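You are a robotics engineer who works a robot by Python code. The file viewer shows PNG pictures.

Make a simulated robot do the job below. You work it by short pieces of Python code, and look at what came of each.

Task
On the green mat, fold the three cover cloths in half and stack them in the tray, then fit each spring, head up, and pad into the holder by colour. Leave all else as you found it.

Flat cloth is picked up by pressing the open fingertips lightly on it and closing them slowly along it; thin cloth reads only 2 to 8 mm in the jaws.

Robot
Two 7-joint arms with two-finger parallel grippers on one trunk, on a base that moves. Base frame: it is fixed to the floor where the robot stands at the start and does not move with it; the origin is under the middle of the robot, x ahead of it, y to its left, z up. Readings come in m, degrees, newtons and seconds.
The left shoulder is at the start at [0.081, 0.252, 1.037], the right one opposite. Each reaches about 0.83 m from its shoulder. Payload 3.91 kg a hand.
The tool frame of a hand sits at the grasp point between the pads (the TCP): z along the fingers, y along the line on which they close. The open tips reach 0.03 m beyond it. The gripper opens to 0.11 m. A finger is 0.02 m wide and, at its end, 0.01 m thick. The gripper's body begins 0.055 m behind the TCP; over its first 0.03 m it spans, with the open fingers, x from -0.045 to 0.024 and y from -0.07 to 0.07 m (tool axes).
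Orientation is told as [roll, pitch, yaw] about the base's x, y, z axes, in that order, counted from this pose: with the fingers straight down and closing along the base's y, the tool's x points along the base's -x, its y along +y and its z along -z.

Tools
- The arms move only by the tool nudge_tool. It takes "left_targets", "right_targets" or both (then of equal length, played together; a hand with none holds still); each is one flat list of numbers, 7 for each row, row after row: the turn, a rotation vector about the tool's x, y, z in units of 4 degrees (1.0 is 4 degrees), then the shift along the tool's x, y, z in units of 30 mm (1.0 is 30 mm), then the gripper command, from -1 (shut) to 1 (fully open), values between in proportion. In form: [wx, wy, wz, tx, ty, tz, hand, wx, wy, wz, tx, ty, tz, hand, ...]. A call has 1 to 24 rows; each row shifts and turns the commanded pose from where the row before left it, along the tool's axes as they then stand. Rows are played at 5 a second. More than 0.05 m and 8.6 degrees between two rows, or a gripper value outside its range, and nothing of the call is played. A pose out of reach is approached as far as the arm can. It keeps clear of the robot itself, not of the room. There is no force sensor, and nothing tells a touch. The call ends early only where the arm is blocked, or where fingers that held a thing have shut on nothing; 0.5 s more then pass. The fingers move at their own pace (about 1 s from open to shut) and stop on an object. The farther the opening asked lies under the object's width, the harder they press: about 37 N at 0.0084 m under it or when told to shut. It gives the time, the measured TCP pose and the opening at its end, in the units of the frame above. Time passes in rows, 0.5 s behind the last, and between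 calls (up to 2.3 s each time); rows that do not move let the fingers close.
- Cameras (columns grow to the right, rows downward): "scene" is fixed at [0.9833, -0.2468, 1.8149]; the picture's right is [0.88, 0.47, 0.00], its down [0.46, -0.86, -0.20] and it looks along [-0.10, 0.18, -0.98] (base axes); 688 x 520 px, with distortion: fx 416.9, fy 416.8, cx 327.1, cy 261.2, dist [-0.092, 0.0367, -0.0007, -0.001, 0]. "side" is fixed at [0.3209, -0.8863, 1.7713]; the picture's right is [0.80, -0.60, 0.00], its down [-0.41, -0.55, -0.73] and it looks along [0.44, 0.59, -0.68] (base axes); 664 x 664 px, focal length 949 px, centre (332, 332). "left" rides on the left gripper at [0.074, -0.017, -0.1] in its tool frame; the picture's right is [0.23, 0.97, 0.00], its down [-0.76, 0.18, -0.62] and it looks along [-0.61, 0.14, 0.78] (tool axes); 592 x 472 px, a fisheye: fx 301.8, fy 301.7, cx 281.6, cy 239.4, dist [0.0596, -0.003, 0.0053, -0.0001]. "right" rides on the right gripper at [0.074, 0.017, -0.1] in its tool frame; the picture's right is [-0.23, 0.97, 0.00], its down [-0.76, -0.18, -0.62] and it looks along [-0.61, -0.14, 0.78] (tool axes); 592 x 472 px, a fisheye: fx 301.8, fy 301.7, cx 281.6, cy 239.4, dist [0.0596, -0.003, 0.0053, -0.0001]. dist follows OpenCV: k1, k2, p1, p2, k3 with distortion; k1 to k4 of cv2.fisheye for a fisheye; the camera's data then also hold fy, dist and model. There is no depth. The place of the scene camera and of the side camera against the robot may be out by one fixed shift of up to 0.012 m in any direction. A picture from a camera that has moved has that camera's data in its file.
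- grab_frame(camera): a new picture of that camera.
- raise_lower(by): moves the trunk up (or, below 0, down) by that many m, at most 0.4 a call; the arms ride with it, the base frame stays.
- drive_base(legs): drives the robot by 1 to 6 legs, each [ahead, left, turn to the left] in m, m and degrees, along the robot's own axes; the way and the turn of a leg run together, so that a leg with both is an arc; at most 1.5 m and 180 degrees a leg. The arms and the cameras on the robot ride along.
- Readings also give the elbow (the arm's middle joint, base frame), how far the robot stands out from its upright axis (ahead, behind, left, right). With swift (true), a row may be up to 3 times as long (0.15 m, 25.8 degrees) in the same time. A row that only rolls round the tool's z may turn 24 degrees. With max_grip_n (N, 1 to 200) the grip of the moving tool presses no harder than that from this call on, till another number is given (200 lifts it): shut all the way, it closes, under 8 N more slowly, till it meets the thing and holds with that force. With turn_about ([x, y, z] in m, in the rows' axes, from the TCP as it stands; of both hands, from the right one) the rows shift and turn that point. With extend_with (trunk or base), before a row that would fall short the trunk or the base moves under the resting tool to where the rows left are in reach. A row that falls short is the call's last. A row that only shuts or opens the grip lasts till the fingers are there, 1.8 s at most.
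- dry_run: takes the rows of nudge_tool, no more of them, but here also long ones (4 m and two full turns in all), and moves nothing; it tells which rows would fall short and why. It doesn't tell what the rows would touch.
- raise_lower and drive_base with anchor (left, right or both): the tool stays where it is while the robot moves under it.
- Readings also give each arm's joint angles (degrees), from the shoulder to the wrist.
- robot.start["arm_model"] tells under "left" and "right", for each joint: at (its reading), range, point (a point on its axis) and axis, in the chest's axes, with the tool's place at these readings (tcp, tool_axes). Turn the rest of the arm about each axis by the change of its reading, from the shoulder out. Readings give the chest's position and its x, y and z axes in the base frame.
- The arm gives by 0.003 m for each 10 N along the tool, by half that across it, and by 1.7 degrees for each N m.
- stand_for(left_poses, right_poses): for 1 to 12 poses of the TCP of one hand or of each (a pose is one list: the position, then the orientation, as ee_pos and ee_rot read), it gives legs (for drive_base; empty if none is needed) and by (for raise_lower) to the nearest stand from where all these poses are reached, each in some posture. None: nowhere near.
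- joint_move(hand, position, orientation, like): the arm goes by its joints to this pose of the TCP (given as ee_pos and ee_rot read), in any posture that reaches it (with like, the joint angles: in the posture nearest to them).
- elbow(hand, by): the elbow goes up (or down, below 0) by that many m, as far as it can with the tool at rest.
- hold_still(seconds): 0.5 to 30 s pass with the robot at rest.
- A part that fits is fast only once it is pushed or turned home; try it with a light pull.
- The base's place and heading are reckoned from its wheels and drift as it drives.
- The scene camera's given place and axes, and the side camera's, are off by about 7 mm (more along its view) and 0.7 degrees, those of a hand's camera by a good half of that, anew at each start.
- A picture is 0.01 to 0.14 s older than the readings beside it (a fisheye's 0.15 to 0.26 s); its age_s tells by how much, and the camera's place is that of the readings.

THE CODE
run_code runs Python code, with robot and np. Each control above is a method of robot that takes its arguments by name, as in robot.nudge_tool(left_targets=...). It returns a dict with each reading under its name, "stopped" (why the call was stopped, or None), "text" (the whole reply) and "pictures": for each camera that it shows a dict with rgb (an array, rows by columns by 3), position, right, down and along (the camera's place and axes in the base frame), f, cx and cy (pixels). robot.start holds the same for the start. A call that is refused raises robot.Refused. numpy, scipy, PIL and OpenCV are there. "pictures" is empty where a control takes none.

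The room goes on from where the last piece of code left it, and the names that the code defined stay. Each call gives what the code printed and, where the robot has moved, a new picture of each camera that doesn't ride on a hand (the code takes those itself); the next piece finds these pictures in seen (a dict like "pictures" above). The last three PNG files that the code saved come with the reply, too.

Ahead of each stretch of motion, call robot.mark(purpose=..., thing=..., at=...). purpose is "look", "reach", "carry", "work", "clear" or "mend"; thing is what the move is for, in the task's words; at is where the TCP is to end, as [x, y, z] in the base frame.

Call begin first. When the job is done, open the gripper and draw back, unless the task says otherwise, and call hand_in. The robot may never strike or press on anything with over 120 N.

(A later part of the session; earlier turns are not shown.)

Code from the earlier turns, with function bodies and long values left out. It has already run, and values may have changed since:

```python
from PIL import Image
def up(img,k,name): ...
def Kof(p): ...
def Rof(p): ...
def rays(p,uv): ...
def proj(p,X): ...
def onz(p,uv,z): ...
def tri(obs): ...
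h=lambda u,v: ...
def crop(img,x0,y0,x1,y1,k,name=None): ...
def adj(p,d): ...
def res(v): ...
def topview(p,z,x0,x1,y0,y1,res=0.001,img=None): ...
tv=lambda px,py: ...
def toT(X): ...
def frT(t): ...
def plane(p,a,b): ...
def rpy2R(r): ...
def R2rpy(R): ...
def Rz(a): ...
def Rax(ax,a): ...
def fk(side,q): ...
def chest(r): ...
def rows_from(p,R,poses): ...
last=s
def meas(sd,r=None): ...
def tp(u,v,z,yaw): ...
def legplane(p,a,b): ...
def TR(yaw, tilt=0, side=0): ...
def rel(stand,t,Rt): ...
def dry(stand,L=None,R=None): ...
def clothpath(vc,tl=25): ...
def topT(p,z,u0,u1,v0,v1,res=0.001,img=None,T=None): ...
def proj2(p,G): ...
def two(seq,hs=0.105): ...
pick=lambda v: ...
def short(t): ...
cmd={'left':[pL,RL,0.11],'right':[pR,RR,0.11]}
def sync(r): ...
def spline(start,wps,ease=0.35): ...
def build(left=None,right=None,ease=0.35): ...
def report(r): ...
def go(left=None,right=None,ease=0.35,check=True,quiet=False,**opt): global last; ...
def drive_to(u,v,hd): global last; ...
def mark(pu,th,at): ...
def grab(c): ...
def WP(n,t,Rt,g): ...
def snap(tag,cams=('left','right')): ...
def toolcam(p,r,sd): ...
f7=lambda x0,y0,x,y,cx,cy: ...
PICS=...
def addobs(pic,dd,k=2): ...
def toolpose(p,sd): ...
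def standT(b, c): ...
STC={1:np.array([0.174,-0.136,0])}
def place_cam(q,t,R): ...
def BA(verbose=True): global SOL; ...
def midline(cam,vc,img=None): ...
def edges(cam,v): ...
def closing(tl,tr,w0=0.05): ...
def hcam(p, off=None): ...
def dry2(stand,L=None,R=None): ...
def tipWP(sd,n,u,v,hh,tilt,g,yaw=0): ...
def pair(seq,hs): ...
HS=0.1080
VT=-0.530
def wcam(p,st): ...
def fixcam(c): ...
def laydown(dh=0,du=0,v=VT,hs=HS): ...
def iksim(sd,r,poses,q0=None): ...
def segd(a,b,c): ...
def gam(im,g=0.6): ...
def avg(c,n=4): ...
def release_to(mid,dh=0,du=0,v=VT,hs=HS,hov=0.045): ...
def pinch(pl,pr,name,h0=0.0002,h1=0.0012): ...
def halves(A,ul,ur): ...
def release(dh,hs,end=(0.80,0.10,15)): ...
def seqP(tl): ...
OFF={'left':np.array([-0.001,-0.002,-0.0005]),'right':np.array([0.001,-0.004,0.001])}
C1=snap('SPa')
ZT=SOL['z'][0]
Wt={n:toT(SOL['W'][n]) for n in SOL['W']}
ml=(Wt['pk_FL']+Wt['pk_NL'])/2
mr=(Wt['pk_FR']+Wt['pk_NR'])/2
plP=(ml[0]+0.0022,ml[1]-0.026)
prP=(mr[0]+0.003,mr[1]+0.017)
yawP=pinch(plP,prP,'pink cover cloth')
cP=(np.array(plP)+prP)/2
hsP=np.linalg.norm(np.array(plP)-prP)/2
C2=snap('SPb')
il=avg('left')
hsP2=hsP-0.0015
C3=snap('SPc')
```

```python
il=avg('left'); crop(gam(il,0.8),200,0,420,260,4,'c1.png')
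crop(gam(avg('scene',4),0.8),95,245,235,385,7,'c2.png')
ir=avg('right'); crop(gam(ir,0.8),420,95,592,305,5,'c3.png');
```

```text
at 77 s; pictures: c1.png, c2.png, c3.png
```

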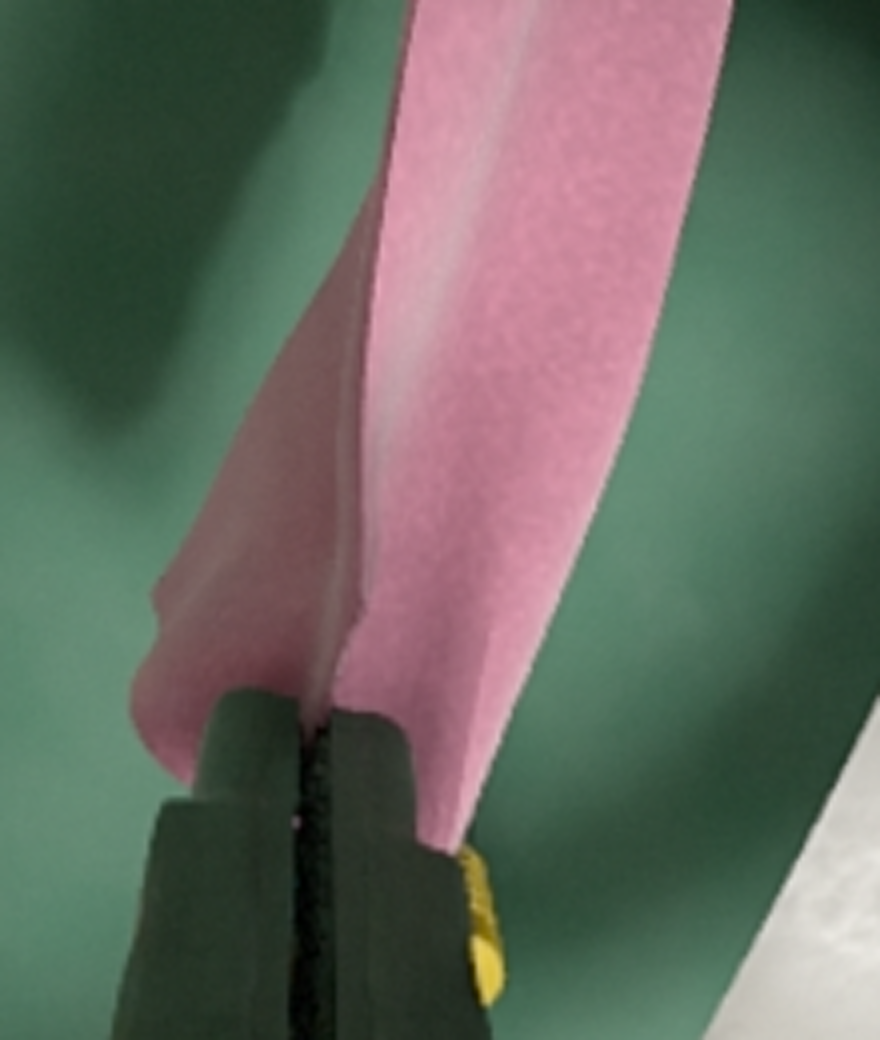

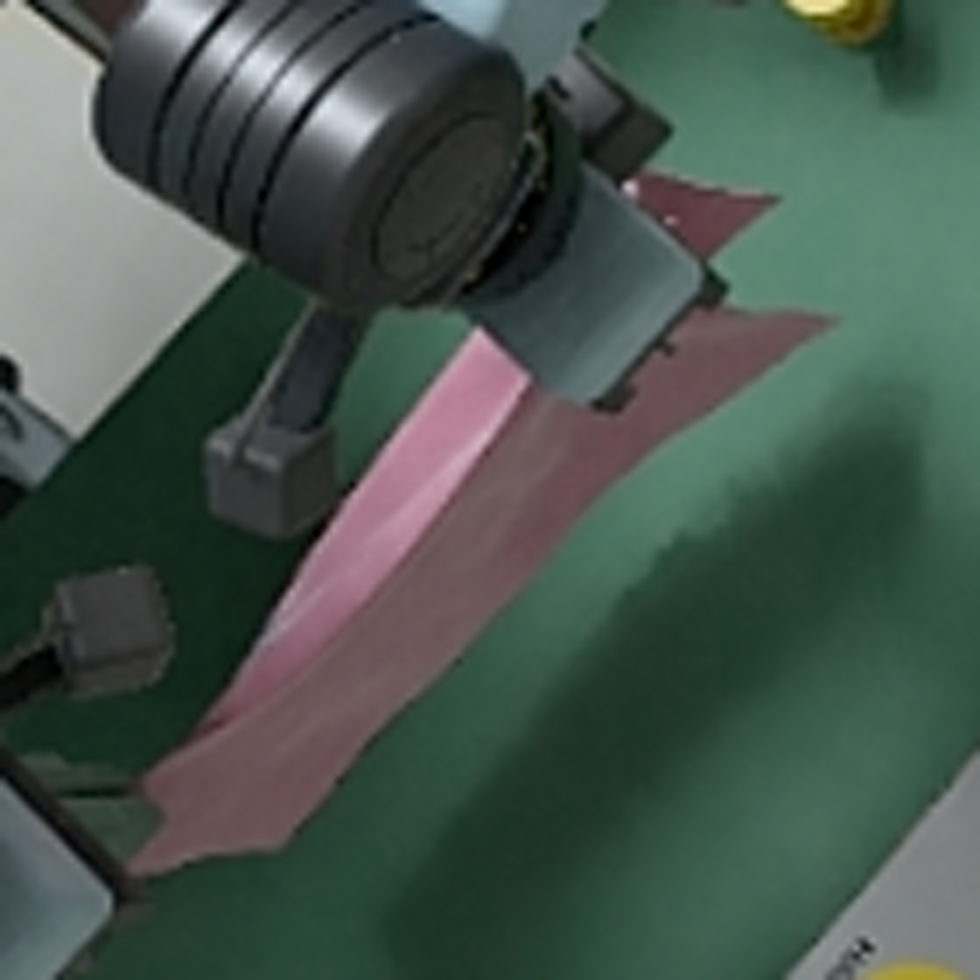

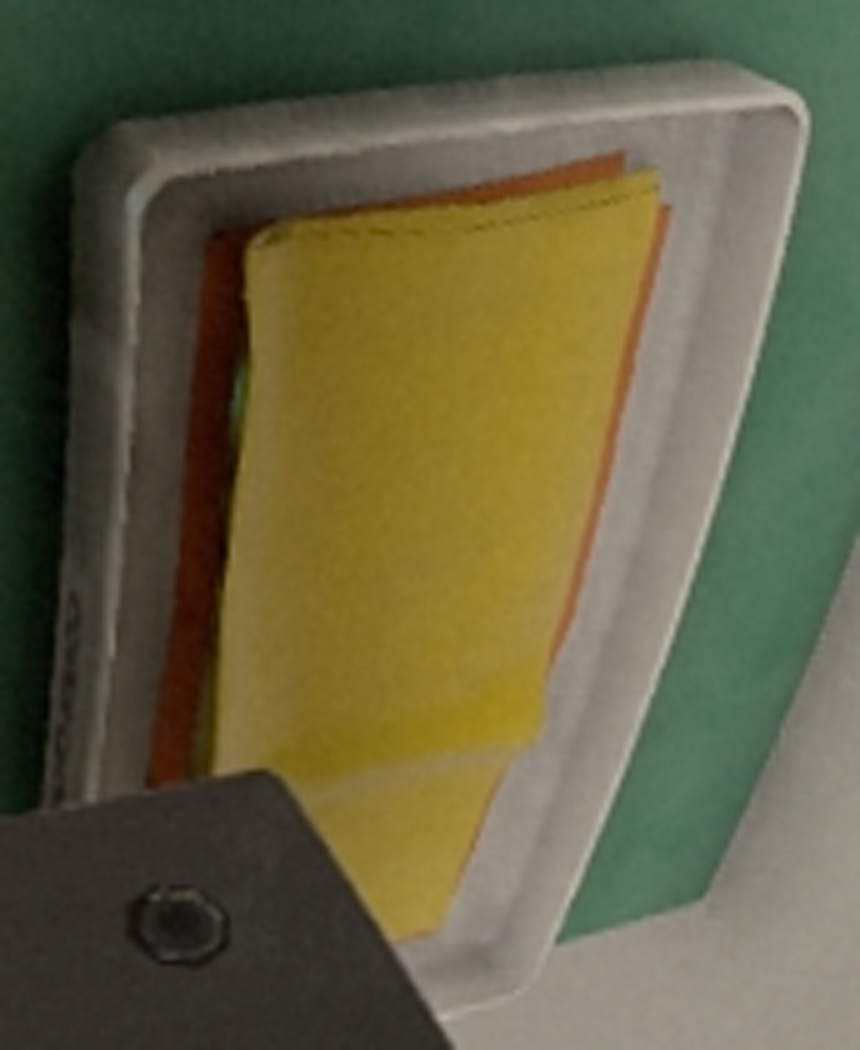

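```python
cl=wcam(C3['left'],3); cs=fixcam('scene'); tip=cl['t']+0.03*cl['R'][:,2]; print('tip',toT(tip).round(3))
X,e=tri([(cl,(238.3,149.5)),(cs,(214.5,290.2))]); print('far corner',toT(X-tip).round(3),e)
for dz in(-0.12,-0.11,-0.10,-0.09,-0.08,-0.07):
    Y=onz(cs,[(205.9,273.1)],tip[2]+dz)[0]; print(dz,toT(Y-tip).round(3),proj2(cl,Y).round(0))
for dz in(0,0.01,0.02):
    print('hump',dz,toT(onz(cl,[(314,212),(335,160),(358,105)],tip[2]+dz)-tip).round(3).tolist())
cr=wcam(C3['right'],3); tipr=cr['t']+0.03*cr['R'][:,2]
print('right far corner',toT(tri([(cr,h(581,275)),(cs,(134.5,366))])[0]-tipr).round(3))
```

```text
tip [ 0.692 -0.12   0.959]
far corner [ 0.028  0.023 -0.101] [0.6, 0.6]
-0.12 [-0.022  0.038 -0.12 ] [[292. 167.]]
-0.11 [-0.018  0.039 -0.11 ] [[288. 172.]]
-0.1 [-0.015  0.039 -0.1  ] [[284. 177.]]
-0.09 [-0.011  0.04  -0.09 ] [[280. 182.]]
-0.08 [-0.008  0.04  -0.08 ] [[275. 187.]]
-0.07 [-0.004  0.041 -0.07 ] [[271. 193.]]
hump 0 [[-0.023, 0.007, 0.0], [-0.024, -0.024, 0.0], [-0.026, -0.051, 0.0]]
hump 0.01 [[-0.02, 0.001, 0.01], [-0.022, -0.027, 0.01], [-0.023, -0.053, 0.01]]
hump 0.02 [[-0.017, -0.005, 0.02], [-0.019, -0.031, 0.02], [-0.02, -0.055, 0.02]]
right far corner [ 0.007 -0.011 -0.108]
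at 77 s; pictures: none, as the robot has not moved
```

```python
OFF={'left':np.array([-0.001,-0.001,-0.001]),'right':np.array([0.003,-0.001,0.001])}
VP=VT-0.002
mark('carry','pink cover cloth',frT([0.872,VP+HS,0.855]))
go(**pair([(6,0.775,-0.365,0.195,10,0,-1),(6,0.93,-0.505,0.19,23,0,0),(6,1.008,VP,0.157,28,0)],hsP2),ease=0.15)
C4=snap('SPd'); Image.fromarray(np.hstack([gam(C4['left']['rgb'],.7),gam(C4['right']['rgb'],.7)])).save('c1.png')
dh=0.010
go(**pair([(4,1.003,VP,0.120+dh,28,0),(3,0.975,VP,0.096+dh,29,0),(4,0.936,VP,0.060+dh,30,0),(3,0.903,VP,0.032+dh,31,0),(3,0.887,VP,0.019+dh,31,0)],hsP2),ease=0.3)
C5=snap('SPe'); up(gam(C5['left']['rgb'],.7),2,'left.png'); up(gam(C5['right']['rgb'],.7),2,'right.png')
```

```text
t 80.9 stopped None base [0.2399, -0.3765, -17.8] chest [0.3027, -0.398, 1.048]
  left T [ 0.9932 -0.4282  0.9824] rot [-28.0, 0.3, 77.7] err mm [-1.7 -4.  -0.2] deg 0.46 w 0.0023 elb [ 0.725 -0.175  1.13 ] q [141.2, -6.7, -101.2, 48.8, -92.6, 77.6, -28.2]
  right T [ 0.9904 -0.6376  0.9808] rot [27.7, -0.1, -101.8] err mm [-0.5  0.1  0.2] deg 0.35 w 0.0025 elb [ 0.631 -0.778  1.102] q [137.2, 36.2, -92.8, 74.4, -96.1, 74.6, -56.2]
t 84.9 stopped None base [0.2399, -0.3765, -17.8] chest [0.3026, -0.3979, 1.0483]
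  left T [ 0.8719 -0.4277  0.8538] rot [-31.1, 0.4, 77.7] err mm [-0.7 -3.5 -0. ] deg 0.54 w 0.0023 elb [ 0.74  -0.135  1.114] q [138.8, 0.4, -111.0, 89.4, -106.5, 71.9, 9.8]
  right T [ 0.8685 -0.6385  0.8514] rot [31.2, -0.1, -101.7] err mm [-0.  -0.7 -0.4] deg 0.34 w 0.0025 elb [ 0.555 -0.856  1.052] q [129.3, 55.7, -101.1, 112.7, -116.0, 64.5, -31.5]
at 85 s; pictures: scene, side, c1.png, left.png, right.png
```

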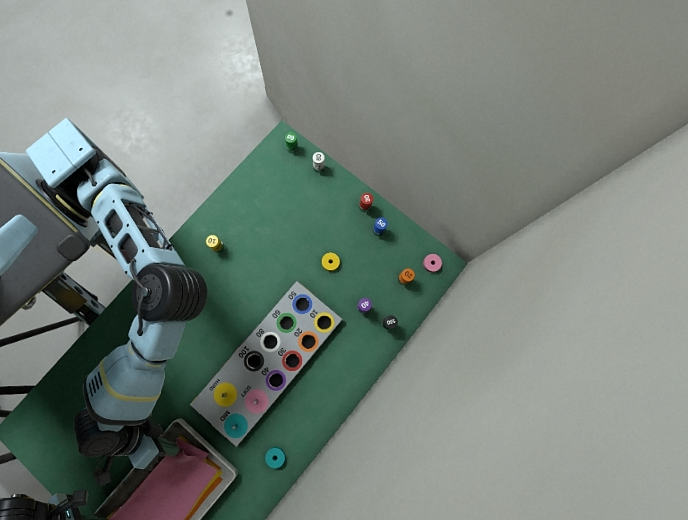

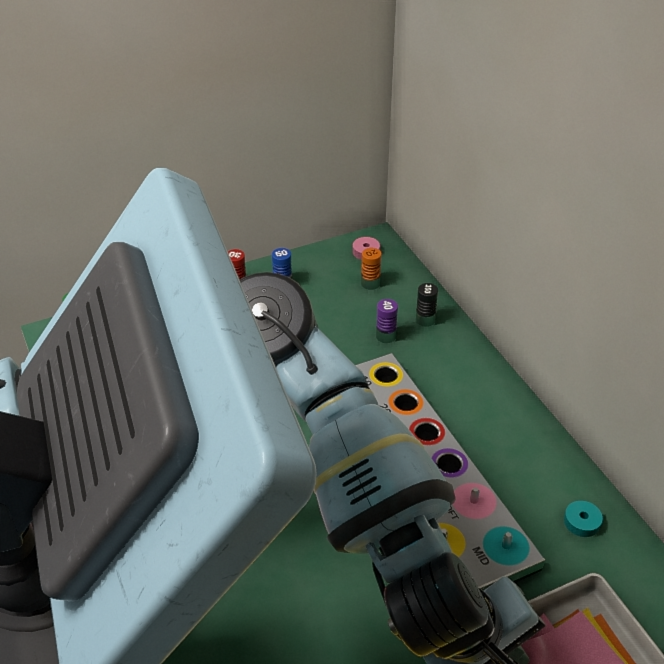

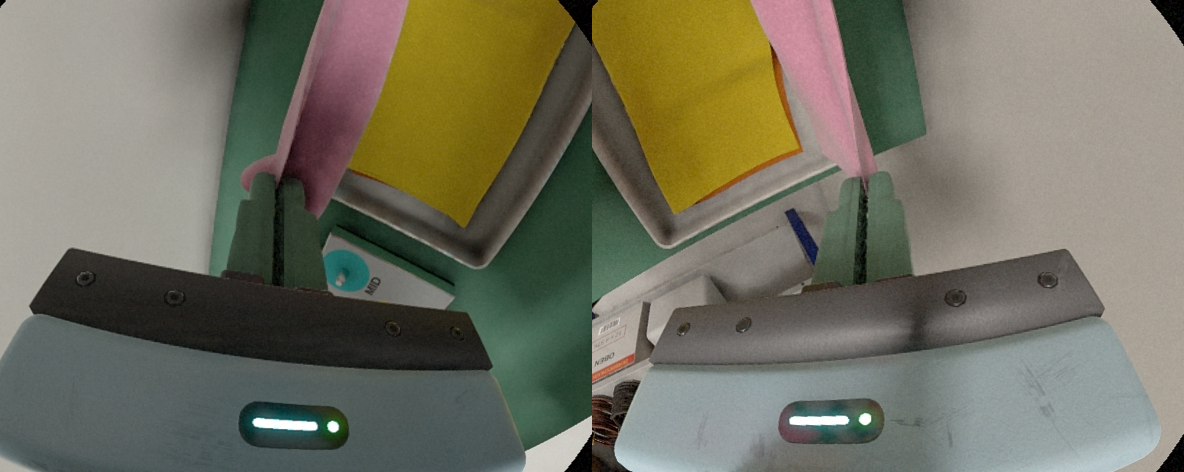

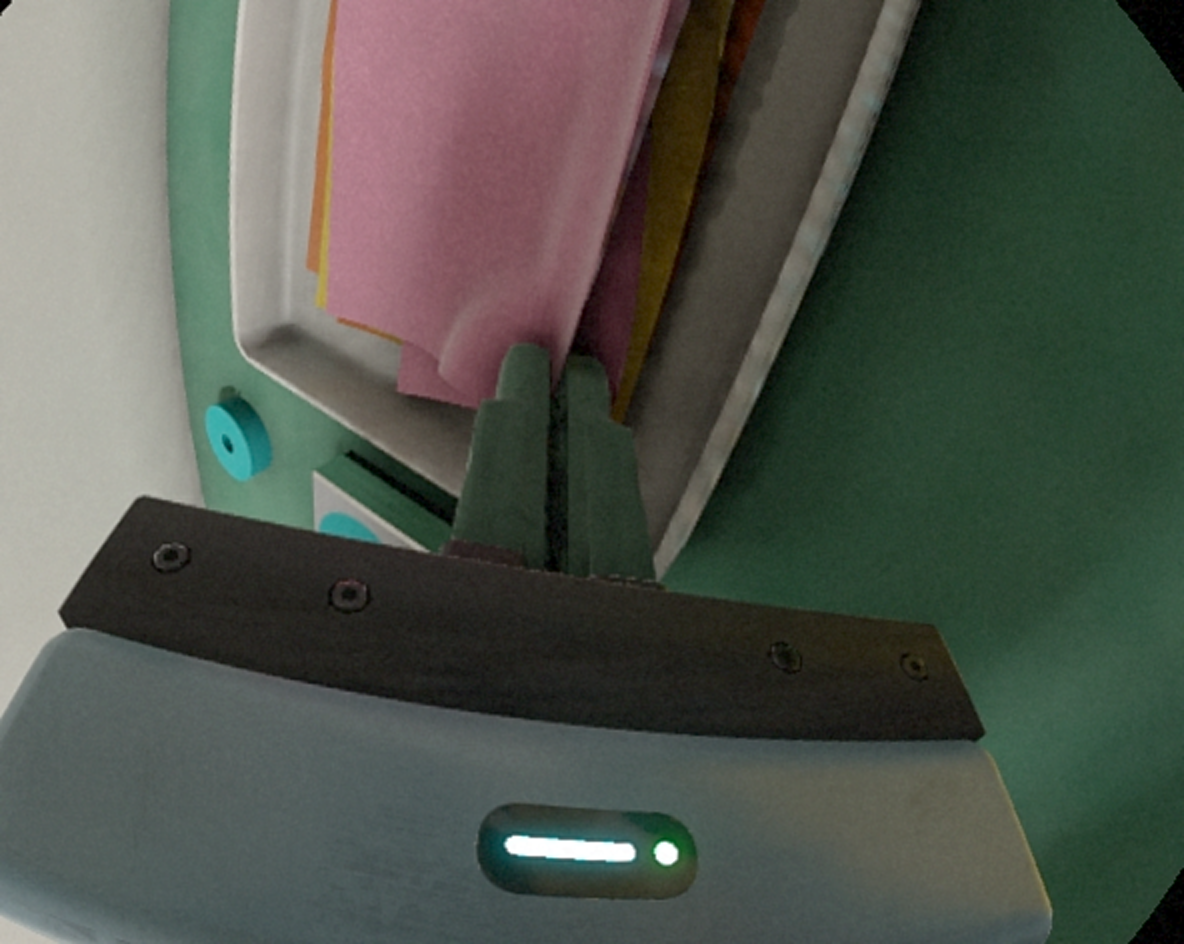

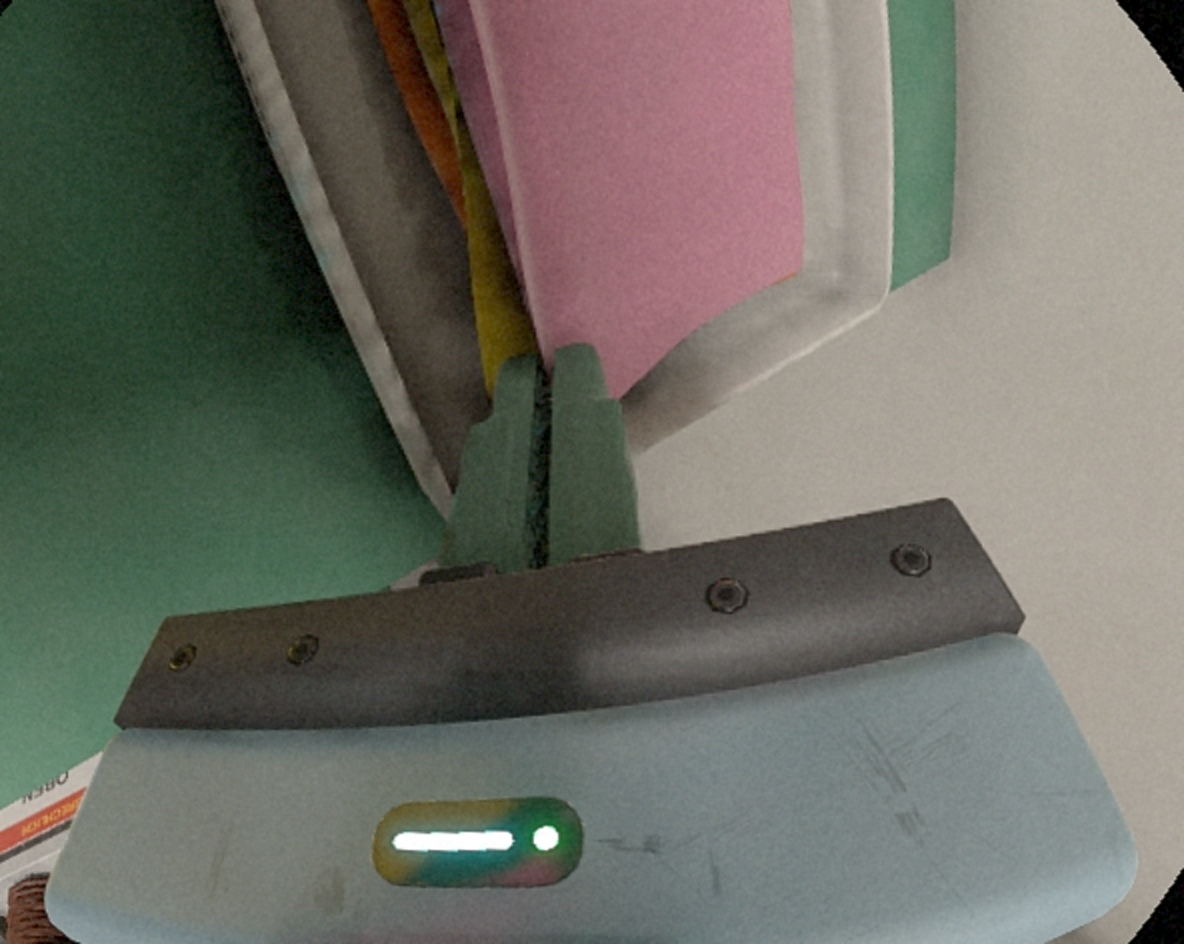

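```python
cl,cr=wcam(C5['left'],3),wcam(C5['right'],3); cs=fixcam('scene'); cd=fixcam('side')
print('left corners',toT(onz(cl,[h(327,312),h(397,392),h(316,306),h(306,269)],ZT+.011)).round(3).tolist(),'right',toT(onz(cr,[h(802,270)],ZT+.011)).round(3).tolist())
il=avg('left'); crop(gam(il,0.6),140,100,370,260,5,'c1.png')
crop(gam(avg('scene',4),0.6),100,415,250,520,8,'c2.png')
crop(gam(avg('side',4),0.6),500,570,664,664,7,'c3.png');
```

```text
left corners [[0.988, -0.404, 0.809], [0.95, -0.387, 0.809], [0.995, -0.404, 0.809], [1.001, -0.417, 0.809]] right [[1.001, -0.655, 0.809]]
at 89 s; pictures: c1.png, c2.png, c3.png
```

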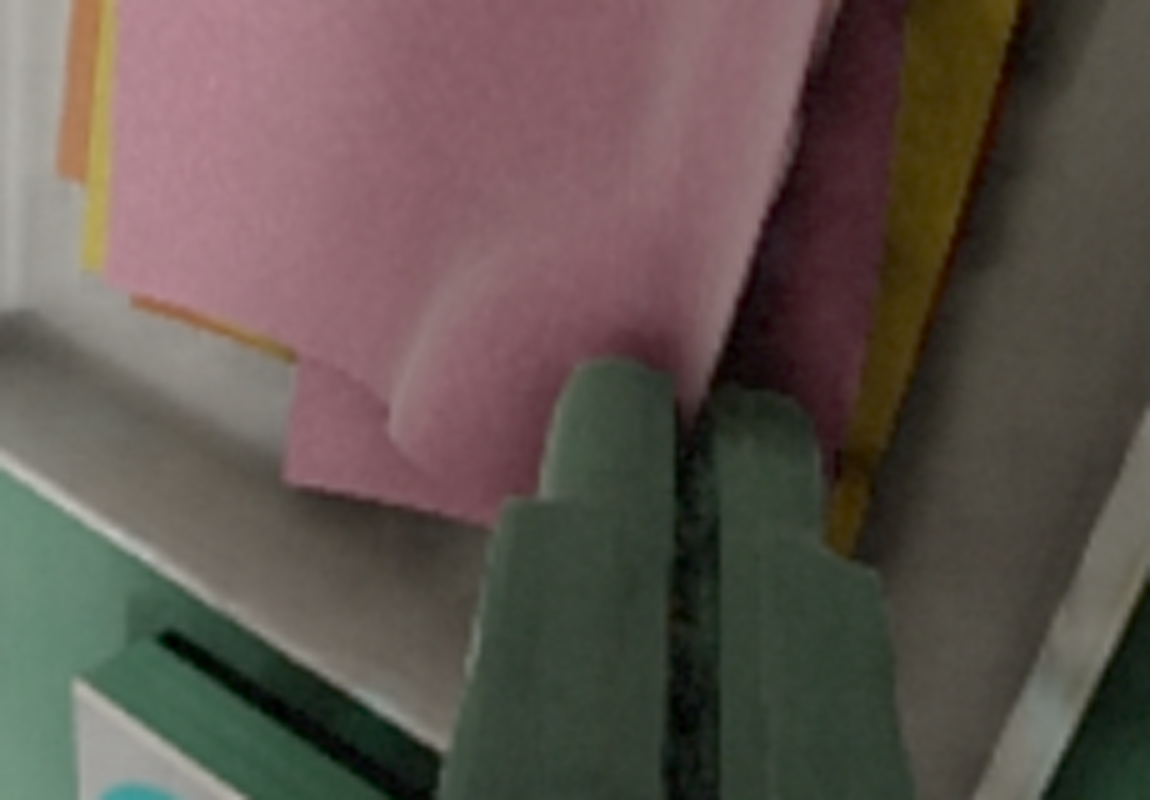

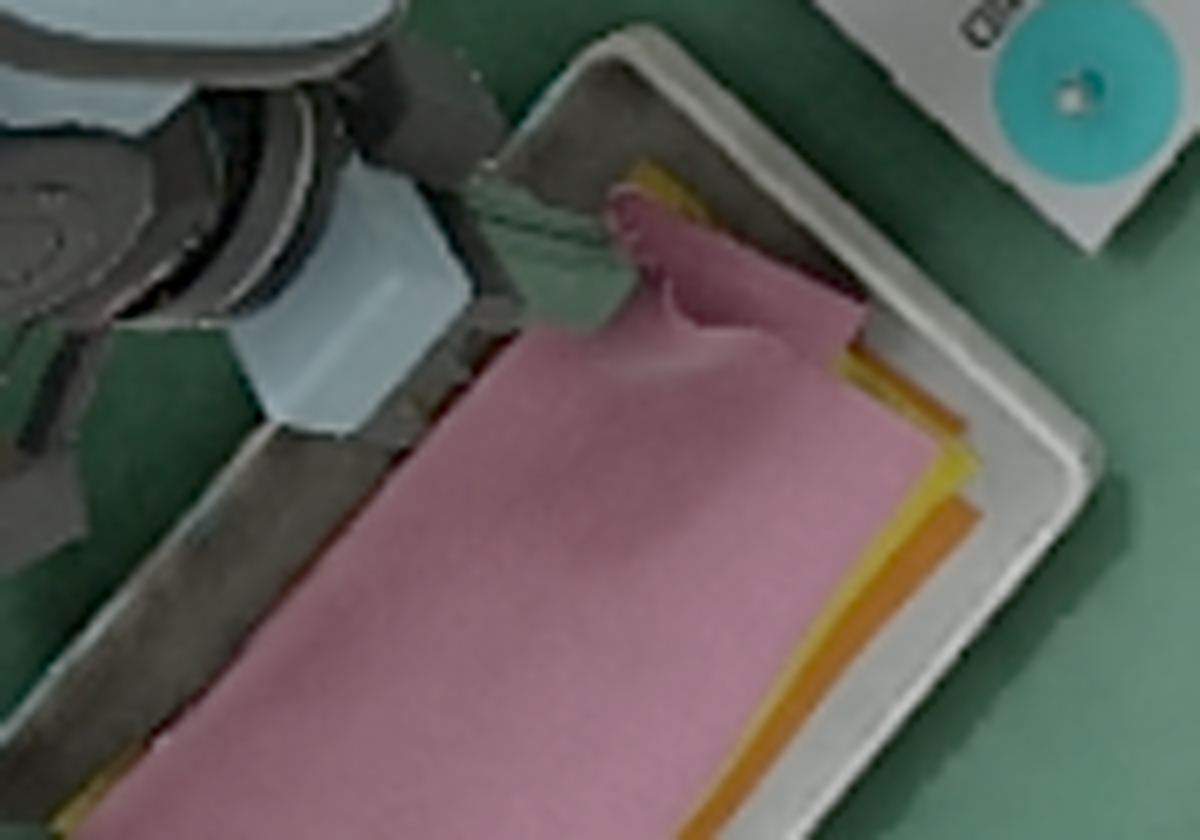

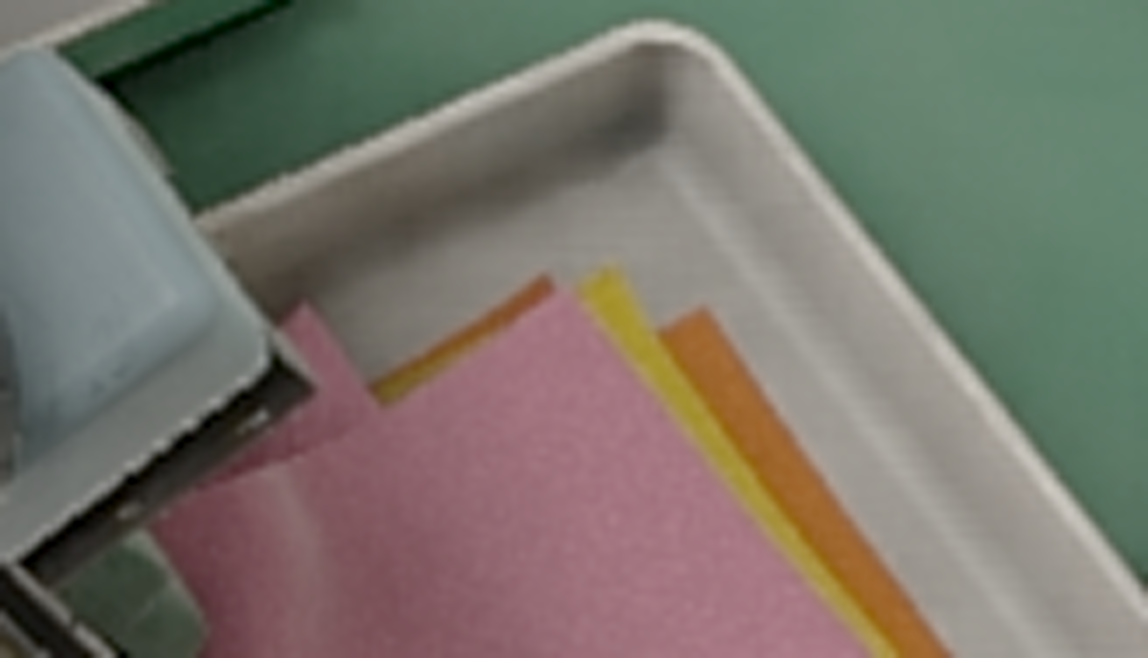

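```python
print('state',last['time'],last['left_grip_width'],last['right_grip_width'],toT(cmd['left'][0]).round(4),toT(cmd['right'][0]).round(4))
VM=-0.33
mark('mend','pink cover cloth',frT([0.68,VM+hsP2,0.837]))
go(**pair([(4,0.92,VP,0.085,29,0),(5,0.945,VP+0.005,0.17,25,0),(5,0.86,-0.42,0.185,15,0),(6,0.80,VM,0.135,8,0)],hsP2-0.0005),ease=0.25)
D1=snap('mend1')
go(**pair([(3,0.793,VM,0.113,8,0),(3,0.768,VM,0.09,7,0),(4,0.730,VM,0.052,5,0),(3,0.699,VM,0.023,2,0),(3,0.68,VM,0.009,0,0)],hsP2-0.001),ease=0.3)
D2=snap('mend2'); up(gam(D2['left']['rgb'],.8),2,'left.png'); up(gam(D2['right']['rgb'],.8),2,'right.png')
```

```text
state 84.9 0.0023 0.0025 [ 0.8725 -0.4242  0.8538] [ 0.8685 -0.6378  0.8518]
t 93.8 stopped None base [0.2399, -0.3765, -17.8] chest [0.3029, -0.3977, 1.0478]
  left T [ 0.7963 -0.2228  0.9626] rot [-8.2, 0.3, 77.9] err mm [-0.5 -0.1 -1.2] deg 0.39 w 0.0023 elb [0.695 0.077 1.147] q [147.6, 37.9, -97.5, 115.0, -78.0, 87.3, -8.5]
  right T [ 0.7932 -0.4354  0.9617] rot [8.1, -0.3, -101.8] err mm [ 0.4 -0.1 -0.1] deg 0.35 w 0.0025 elb [ 0.656 -0.723  1.136] q [142.5, 25.3, -92.6, 105.3, -80.1, 88.8, -16.0]
t 97.8 stopped None base [0.2399, -0.3765, -17.8] chest [0.3025, -0.3981, 1.0479]
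  left T [ 0.6812 -0.2245  0.8402] rot [0.0, 0.3, 78.0] err mm [ 0.2 -1.3  2.1] deg 0.3 w 0.0023 elb [0.71  0.077 1.094] q [137.0, 38.0, -105.1, 135.3, -87.5, 77.5, 11.2]
  right T [ 0.6763 -0.4345  0.8359] rot [0.0, -0.1, -101.8] err mm [-0.7  0.3 -0.2] deg 0.18 w 0.0025 elb [ 0.661 -0.738  1.076] q [132.0, 28.0, -100.4, 127.3, -88.1, 80.5, 2.7]
at 98 s; pictures: scene, side, left.png, right.png
```

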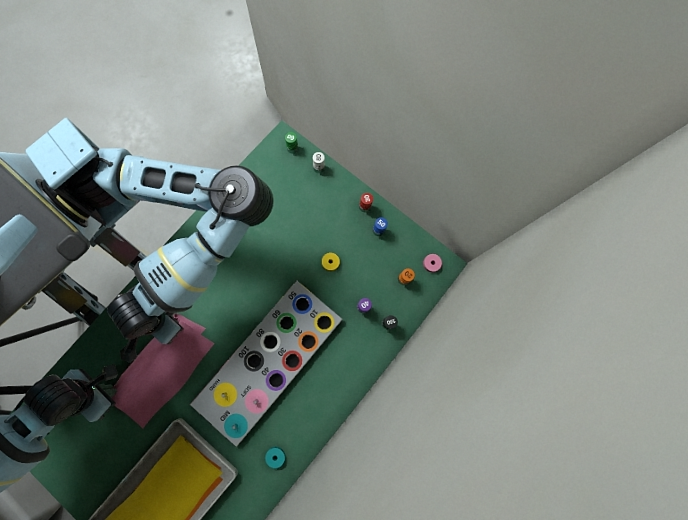

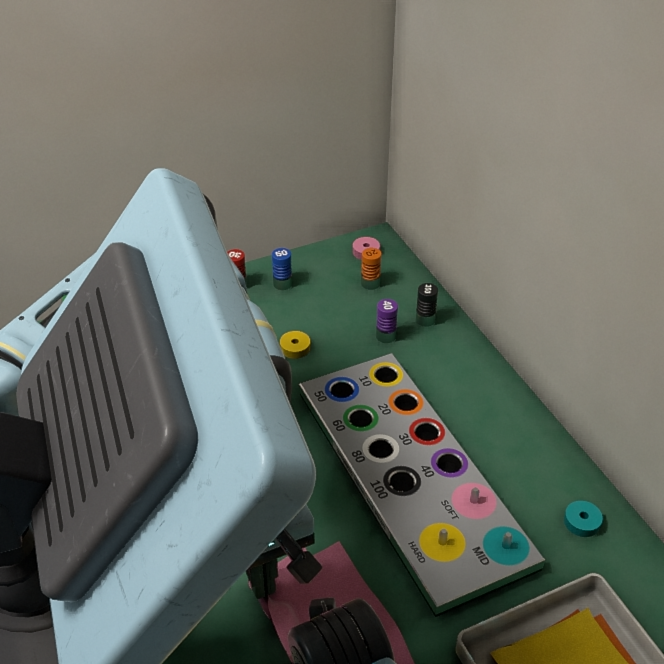

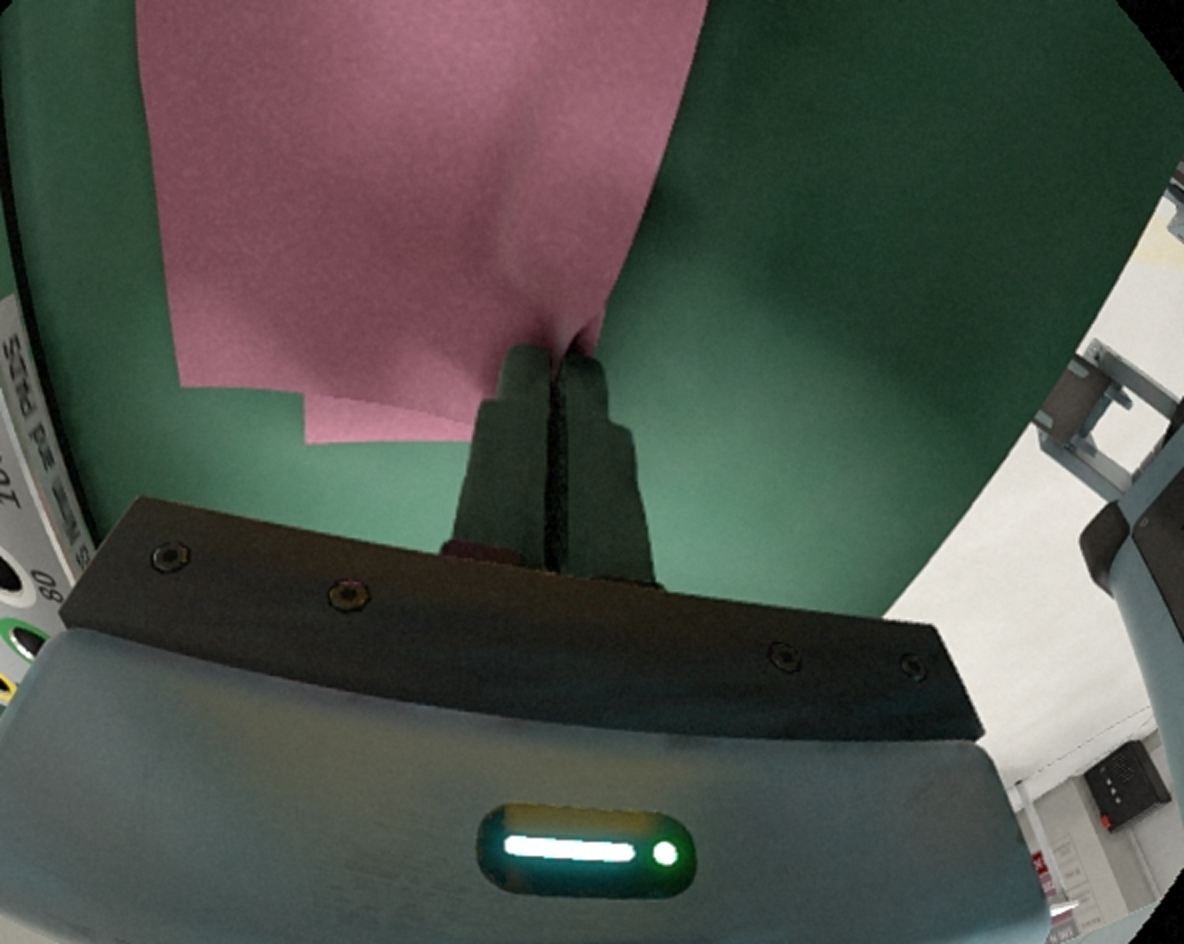

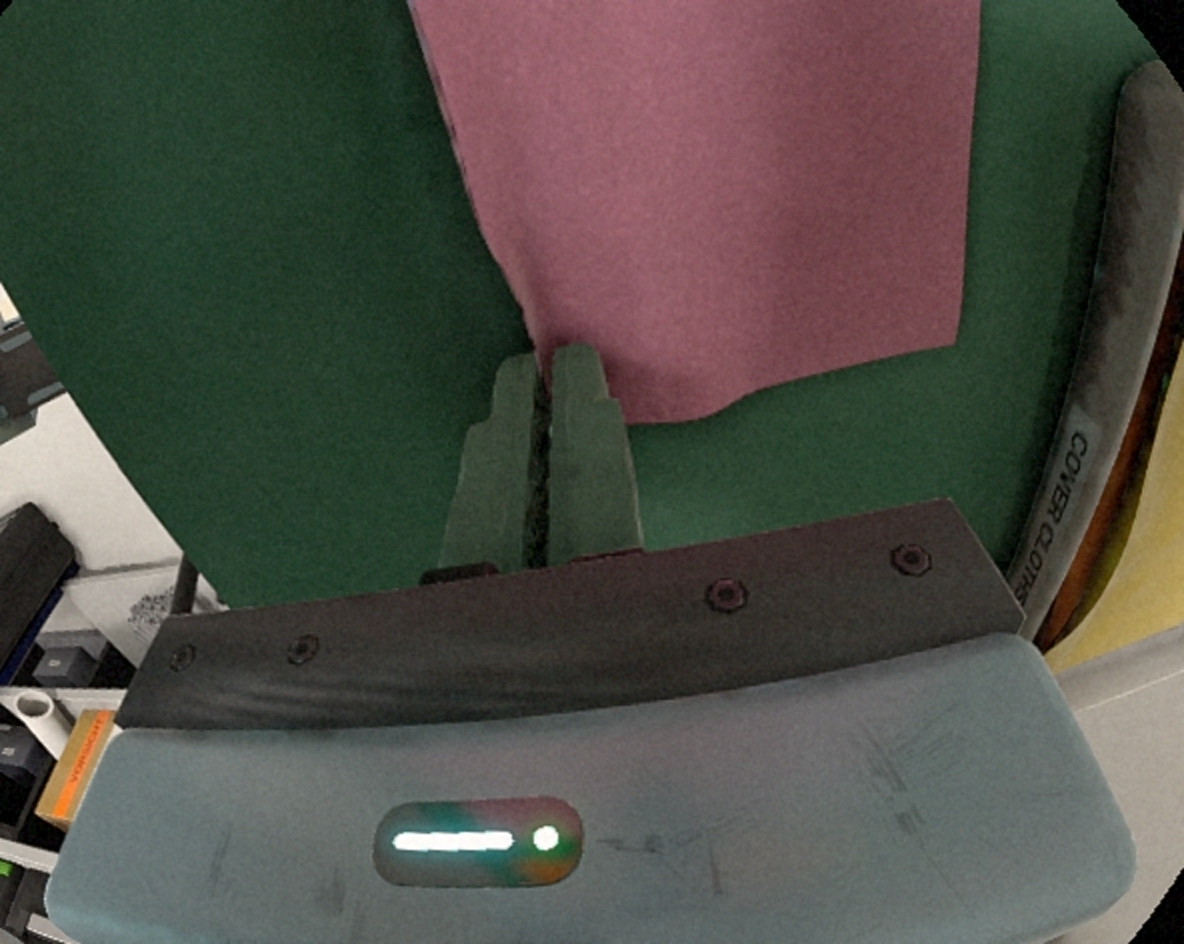

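```python
hs3=hsP2-0.002
mark('mend','pink cover cloth',frT([0.68,VM+hs3,0.843]))
go(left=[tipWP('left',2,0.68,VM+hs3,0.014,0,0),tipWP('left',1,0.68,VM+hs3,0.014,0,0.012),tipWP('left',1,0.68,VM+hs3,0.014,0,0.022)],ease=1)
D3=snap('mend3'); il=avg('left'); crop(gam(il,0.7),70,60,400,300,4,'c1.png')
crop(gam(avg('side',3),0.6),230,510,400,664,6,'c2.png');crop(gam(avg('scene',3),0.6),90,290,230,435,7,'c3.png');
```

```text
t 108.3 stopped None base [0.2399, -0.3765, -17.8] chest [0.3028, -0.398, 1.0479]
  left T [ 0.6809 -0.2244  0.843 ] rot [0.0, 0.3, 78.0] err mm [-0.1 -0.2 -0.1] deg 0.3 w 0.0223 elb [0.71  0.078 1.095] q [137.3, 38.1, -104.8, 135.4, -87.0, 77.8, 11.2]
  right T [ 0.6767 -0.4344  0.836 ] rot [0.0, -0.1, -101.8] err mm [-0.3  0.4 -0.1] deg 0.18 w 0.0025 elb [ 0.661 -0.738  1.076] q [132.0, 28.0, -100.4, 127.2, -88.0, 80.6, 2.7]
at 108 s; pictures: scene, side, c1.png, c2.png, c3.png
```

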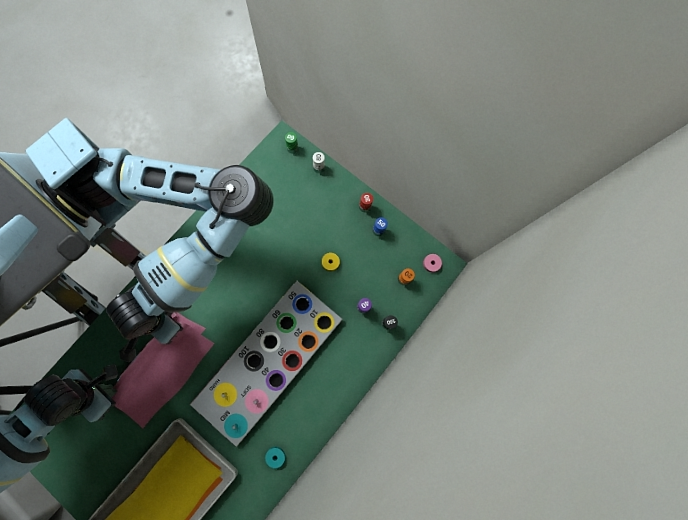

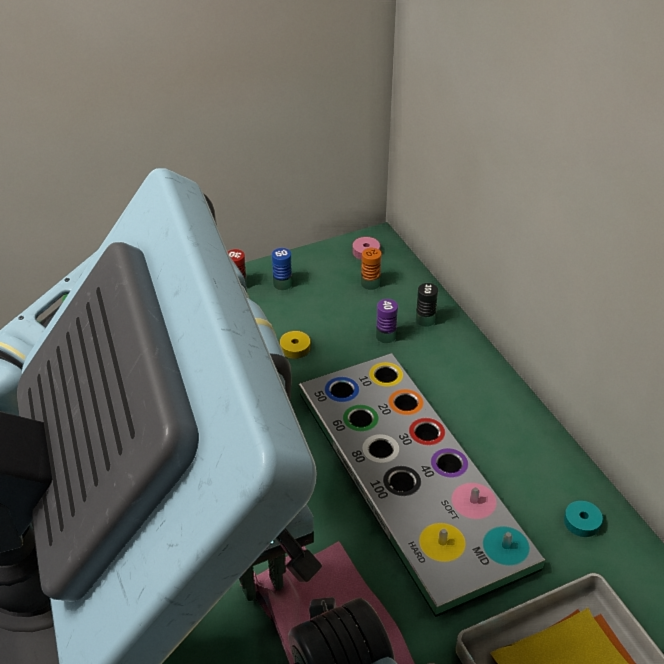

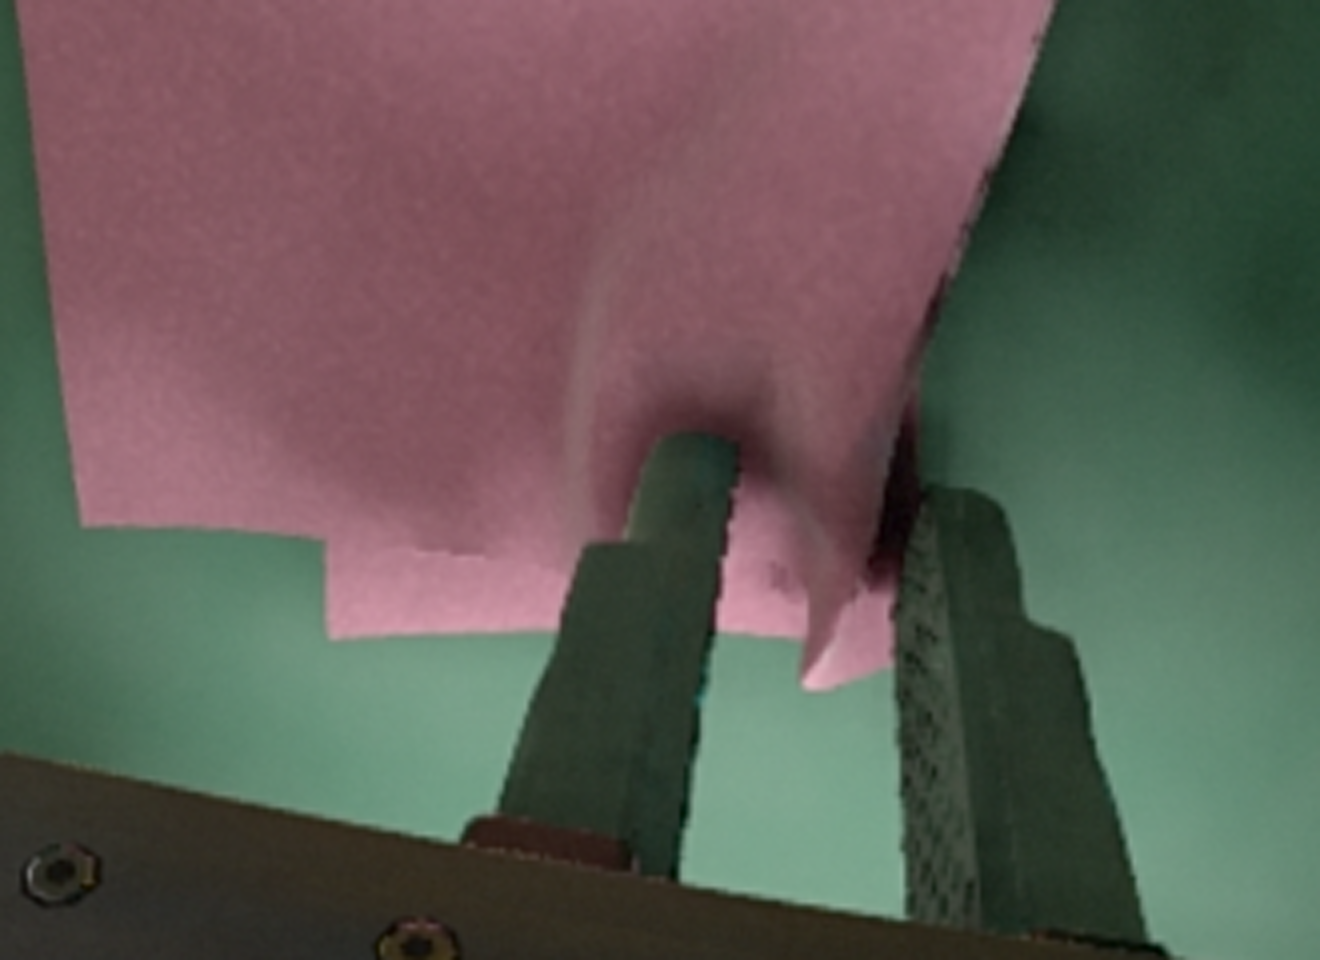

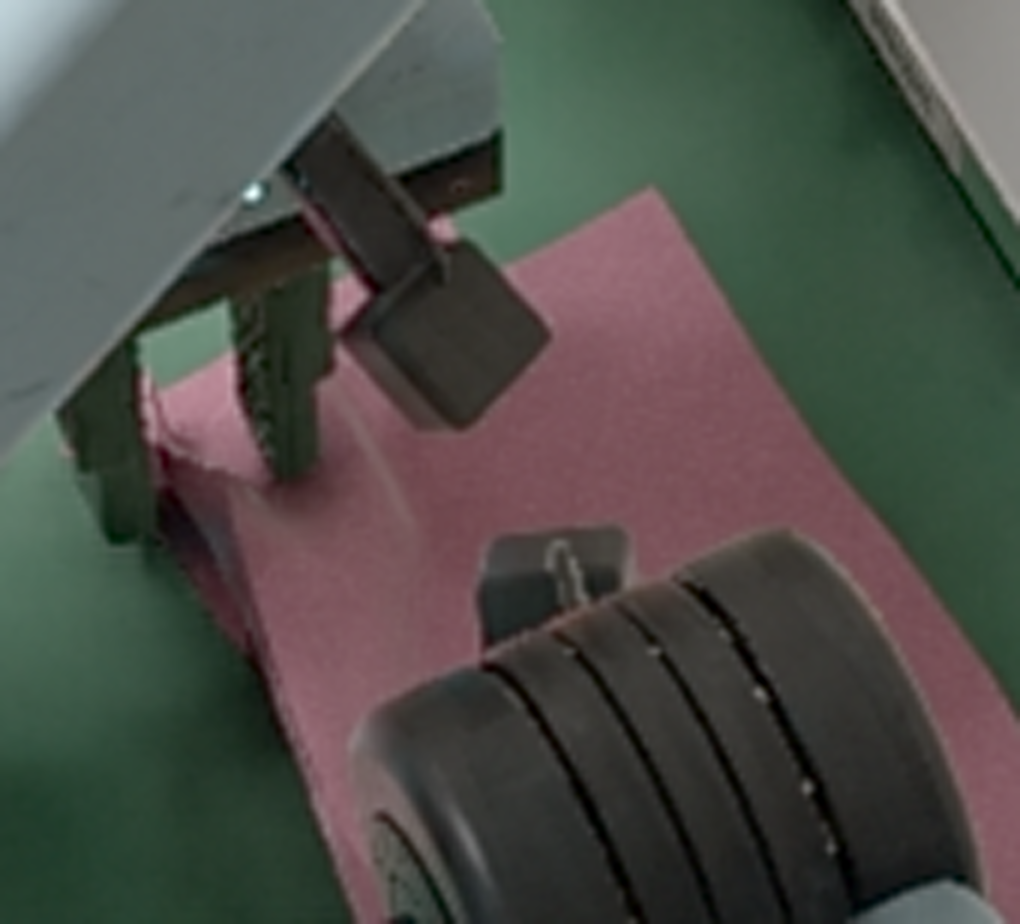

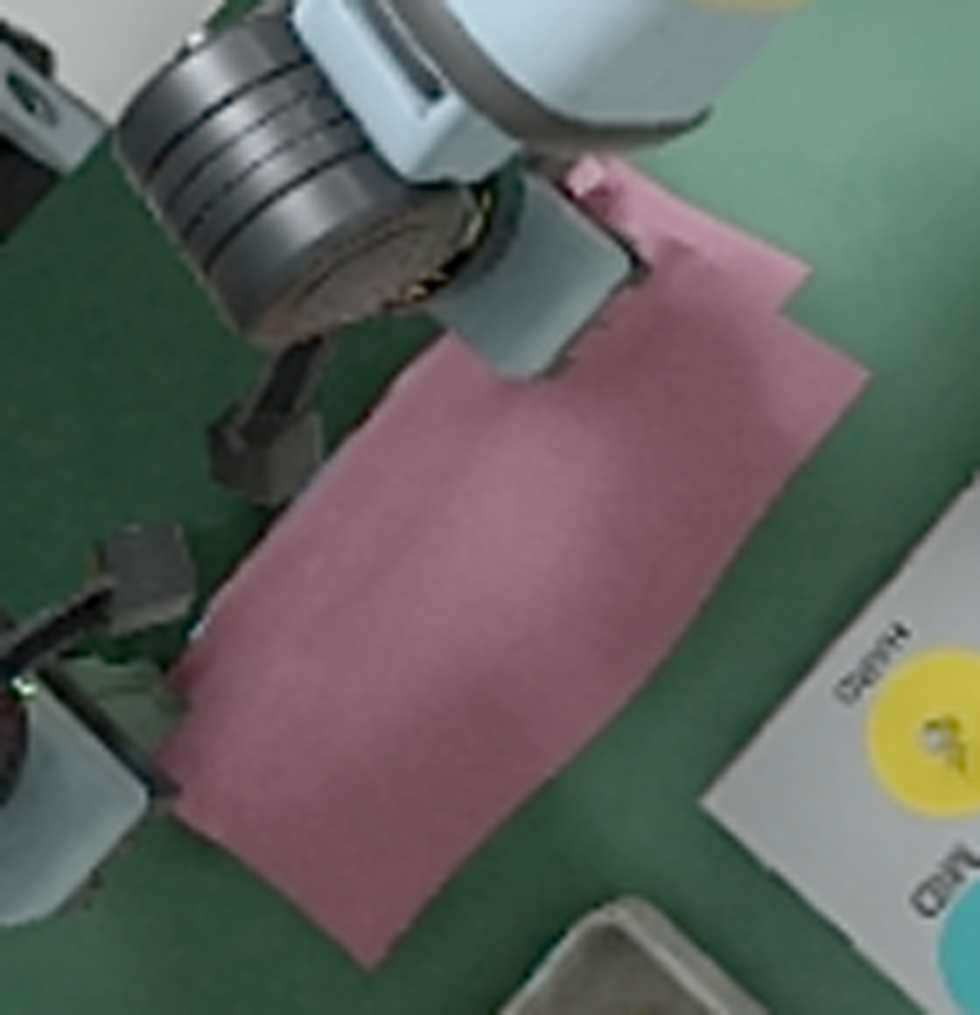

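```python
cl=wcam(D3['left'],3); cs=fixcam('scene'); cd=fixcam('side'); tip=cl['t']+0.03*cl['R'][:,2]; print('tip',toT(tip).round(4),'h',tip[2]-ZT)
Lp=lambda x,y:(70+x/4-.5,60+y/4-.5); Sp=lambda x,y:(230+x/6-.5,510+y/6-.5); Cp=lambda x,y:(90+x/7-.5,290+y/7-.5)
X,e=tri([(cl,Lp(812,688)),(cd,Sp(147,372)),(cs,Cp(585,175))]); print('peak',toT(X-tip).round(4),e)
print('finger chk side',((proj2(cd,[cl['t']+cl['R']@np.array([0.01,sy*0.011,0.03]) for sy in(-1,1)])+.5-[230,510])*6).round(0))
def curve_x(c1,pts1,c2,uv2):
    d=rays(c2,[uv2])[0]; ts=np.linspace(0.8,1.5,7000); G=c2['position']+ts[:,None]*d; G=G[(G[:,2]>ZT-0.005)&(G[:,2]<ZT+0.06)]
    uv=proj2(c1,G); P=np.array(pts1); Pd=np.vstack([np.linspace(P[i],P[i+1],50) for i in range(len(P)-1)])
    D=np.linalg.norm(uv[:,None]-Pd[None],axis=2).min(1); i=D.argmin(); return toT(G[i]-tip).round(4),round(D[i],1)
ridge=[Lp(*a) for a in[(812,688),(866,580),(893,450),(912,370),(950,275),(1000,150),(1055,0)]]
for a in[(175,470),(205,510),(240,560),(255,640),(290,730),(350,900)]: print('ridge',a,curve_x(cl,ridge,cd,Sp(*a)))
print('bottom outline',toT(onz(cd,[Sp(155,535),Sp(200,610),Sp(255,665)],ZT+0.003)-tip).round(4).tolist())
print('corners',toT(onz(cl,[Lp(80,526),Lp(328,638),Lp(800,640)],ZT+0.003)-tip).round(4).tolist())
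il=avg('left'); crop(gam(il,0.45),230,120,340,250,8,'c1.png'); crop(gam(avg('side',4),0.45),230,555,310,640,11,'c2.png');
```

```text
tip [ 0.6794 -0.2244  0.812 ] h 0.0138792338392274
peak [-0.0041  0.0161  0.012 ] [1.4, 1.2, 2.6]
finger chk side [[270. 486.]
 [161. 530.]]
ridge (175, 470) (array([-0.0057, -0.0049,  0.0095]), np.float64(0.2))
ridge (205, 510) (array([-0.0045, -0.0173,  0.0131]), np.float64(0.3))
ridge (240, 560) (array([-0.0035, -0.0327,  0.0181]), np.float64(0.0))
ridge (255, 640) (array([-0.006 , -0.0451,  0.0115]), np.float64(0.0))
ridge (290, 730) (array([-0.0074, -0.065 ,  0.0125]), np.float64(0.1))
ridge (350, 900) (array([-0.0049, -0.0839, -0.0188]), np.float64(41.2))
bottom outline [[-0.0106, -0.004, -0.0109], [-0.0088, -0.0224, -0.0109], [-0.0039, -0.0373, -0.0109]]
corners [[0.1073, 0.0265, -0.0109], [0.067, 0.0389, -0.0109], [-0.0024, 0.0241, -0.0109]]
at 108 s; pictures: c1.png, c2.png
```

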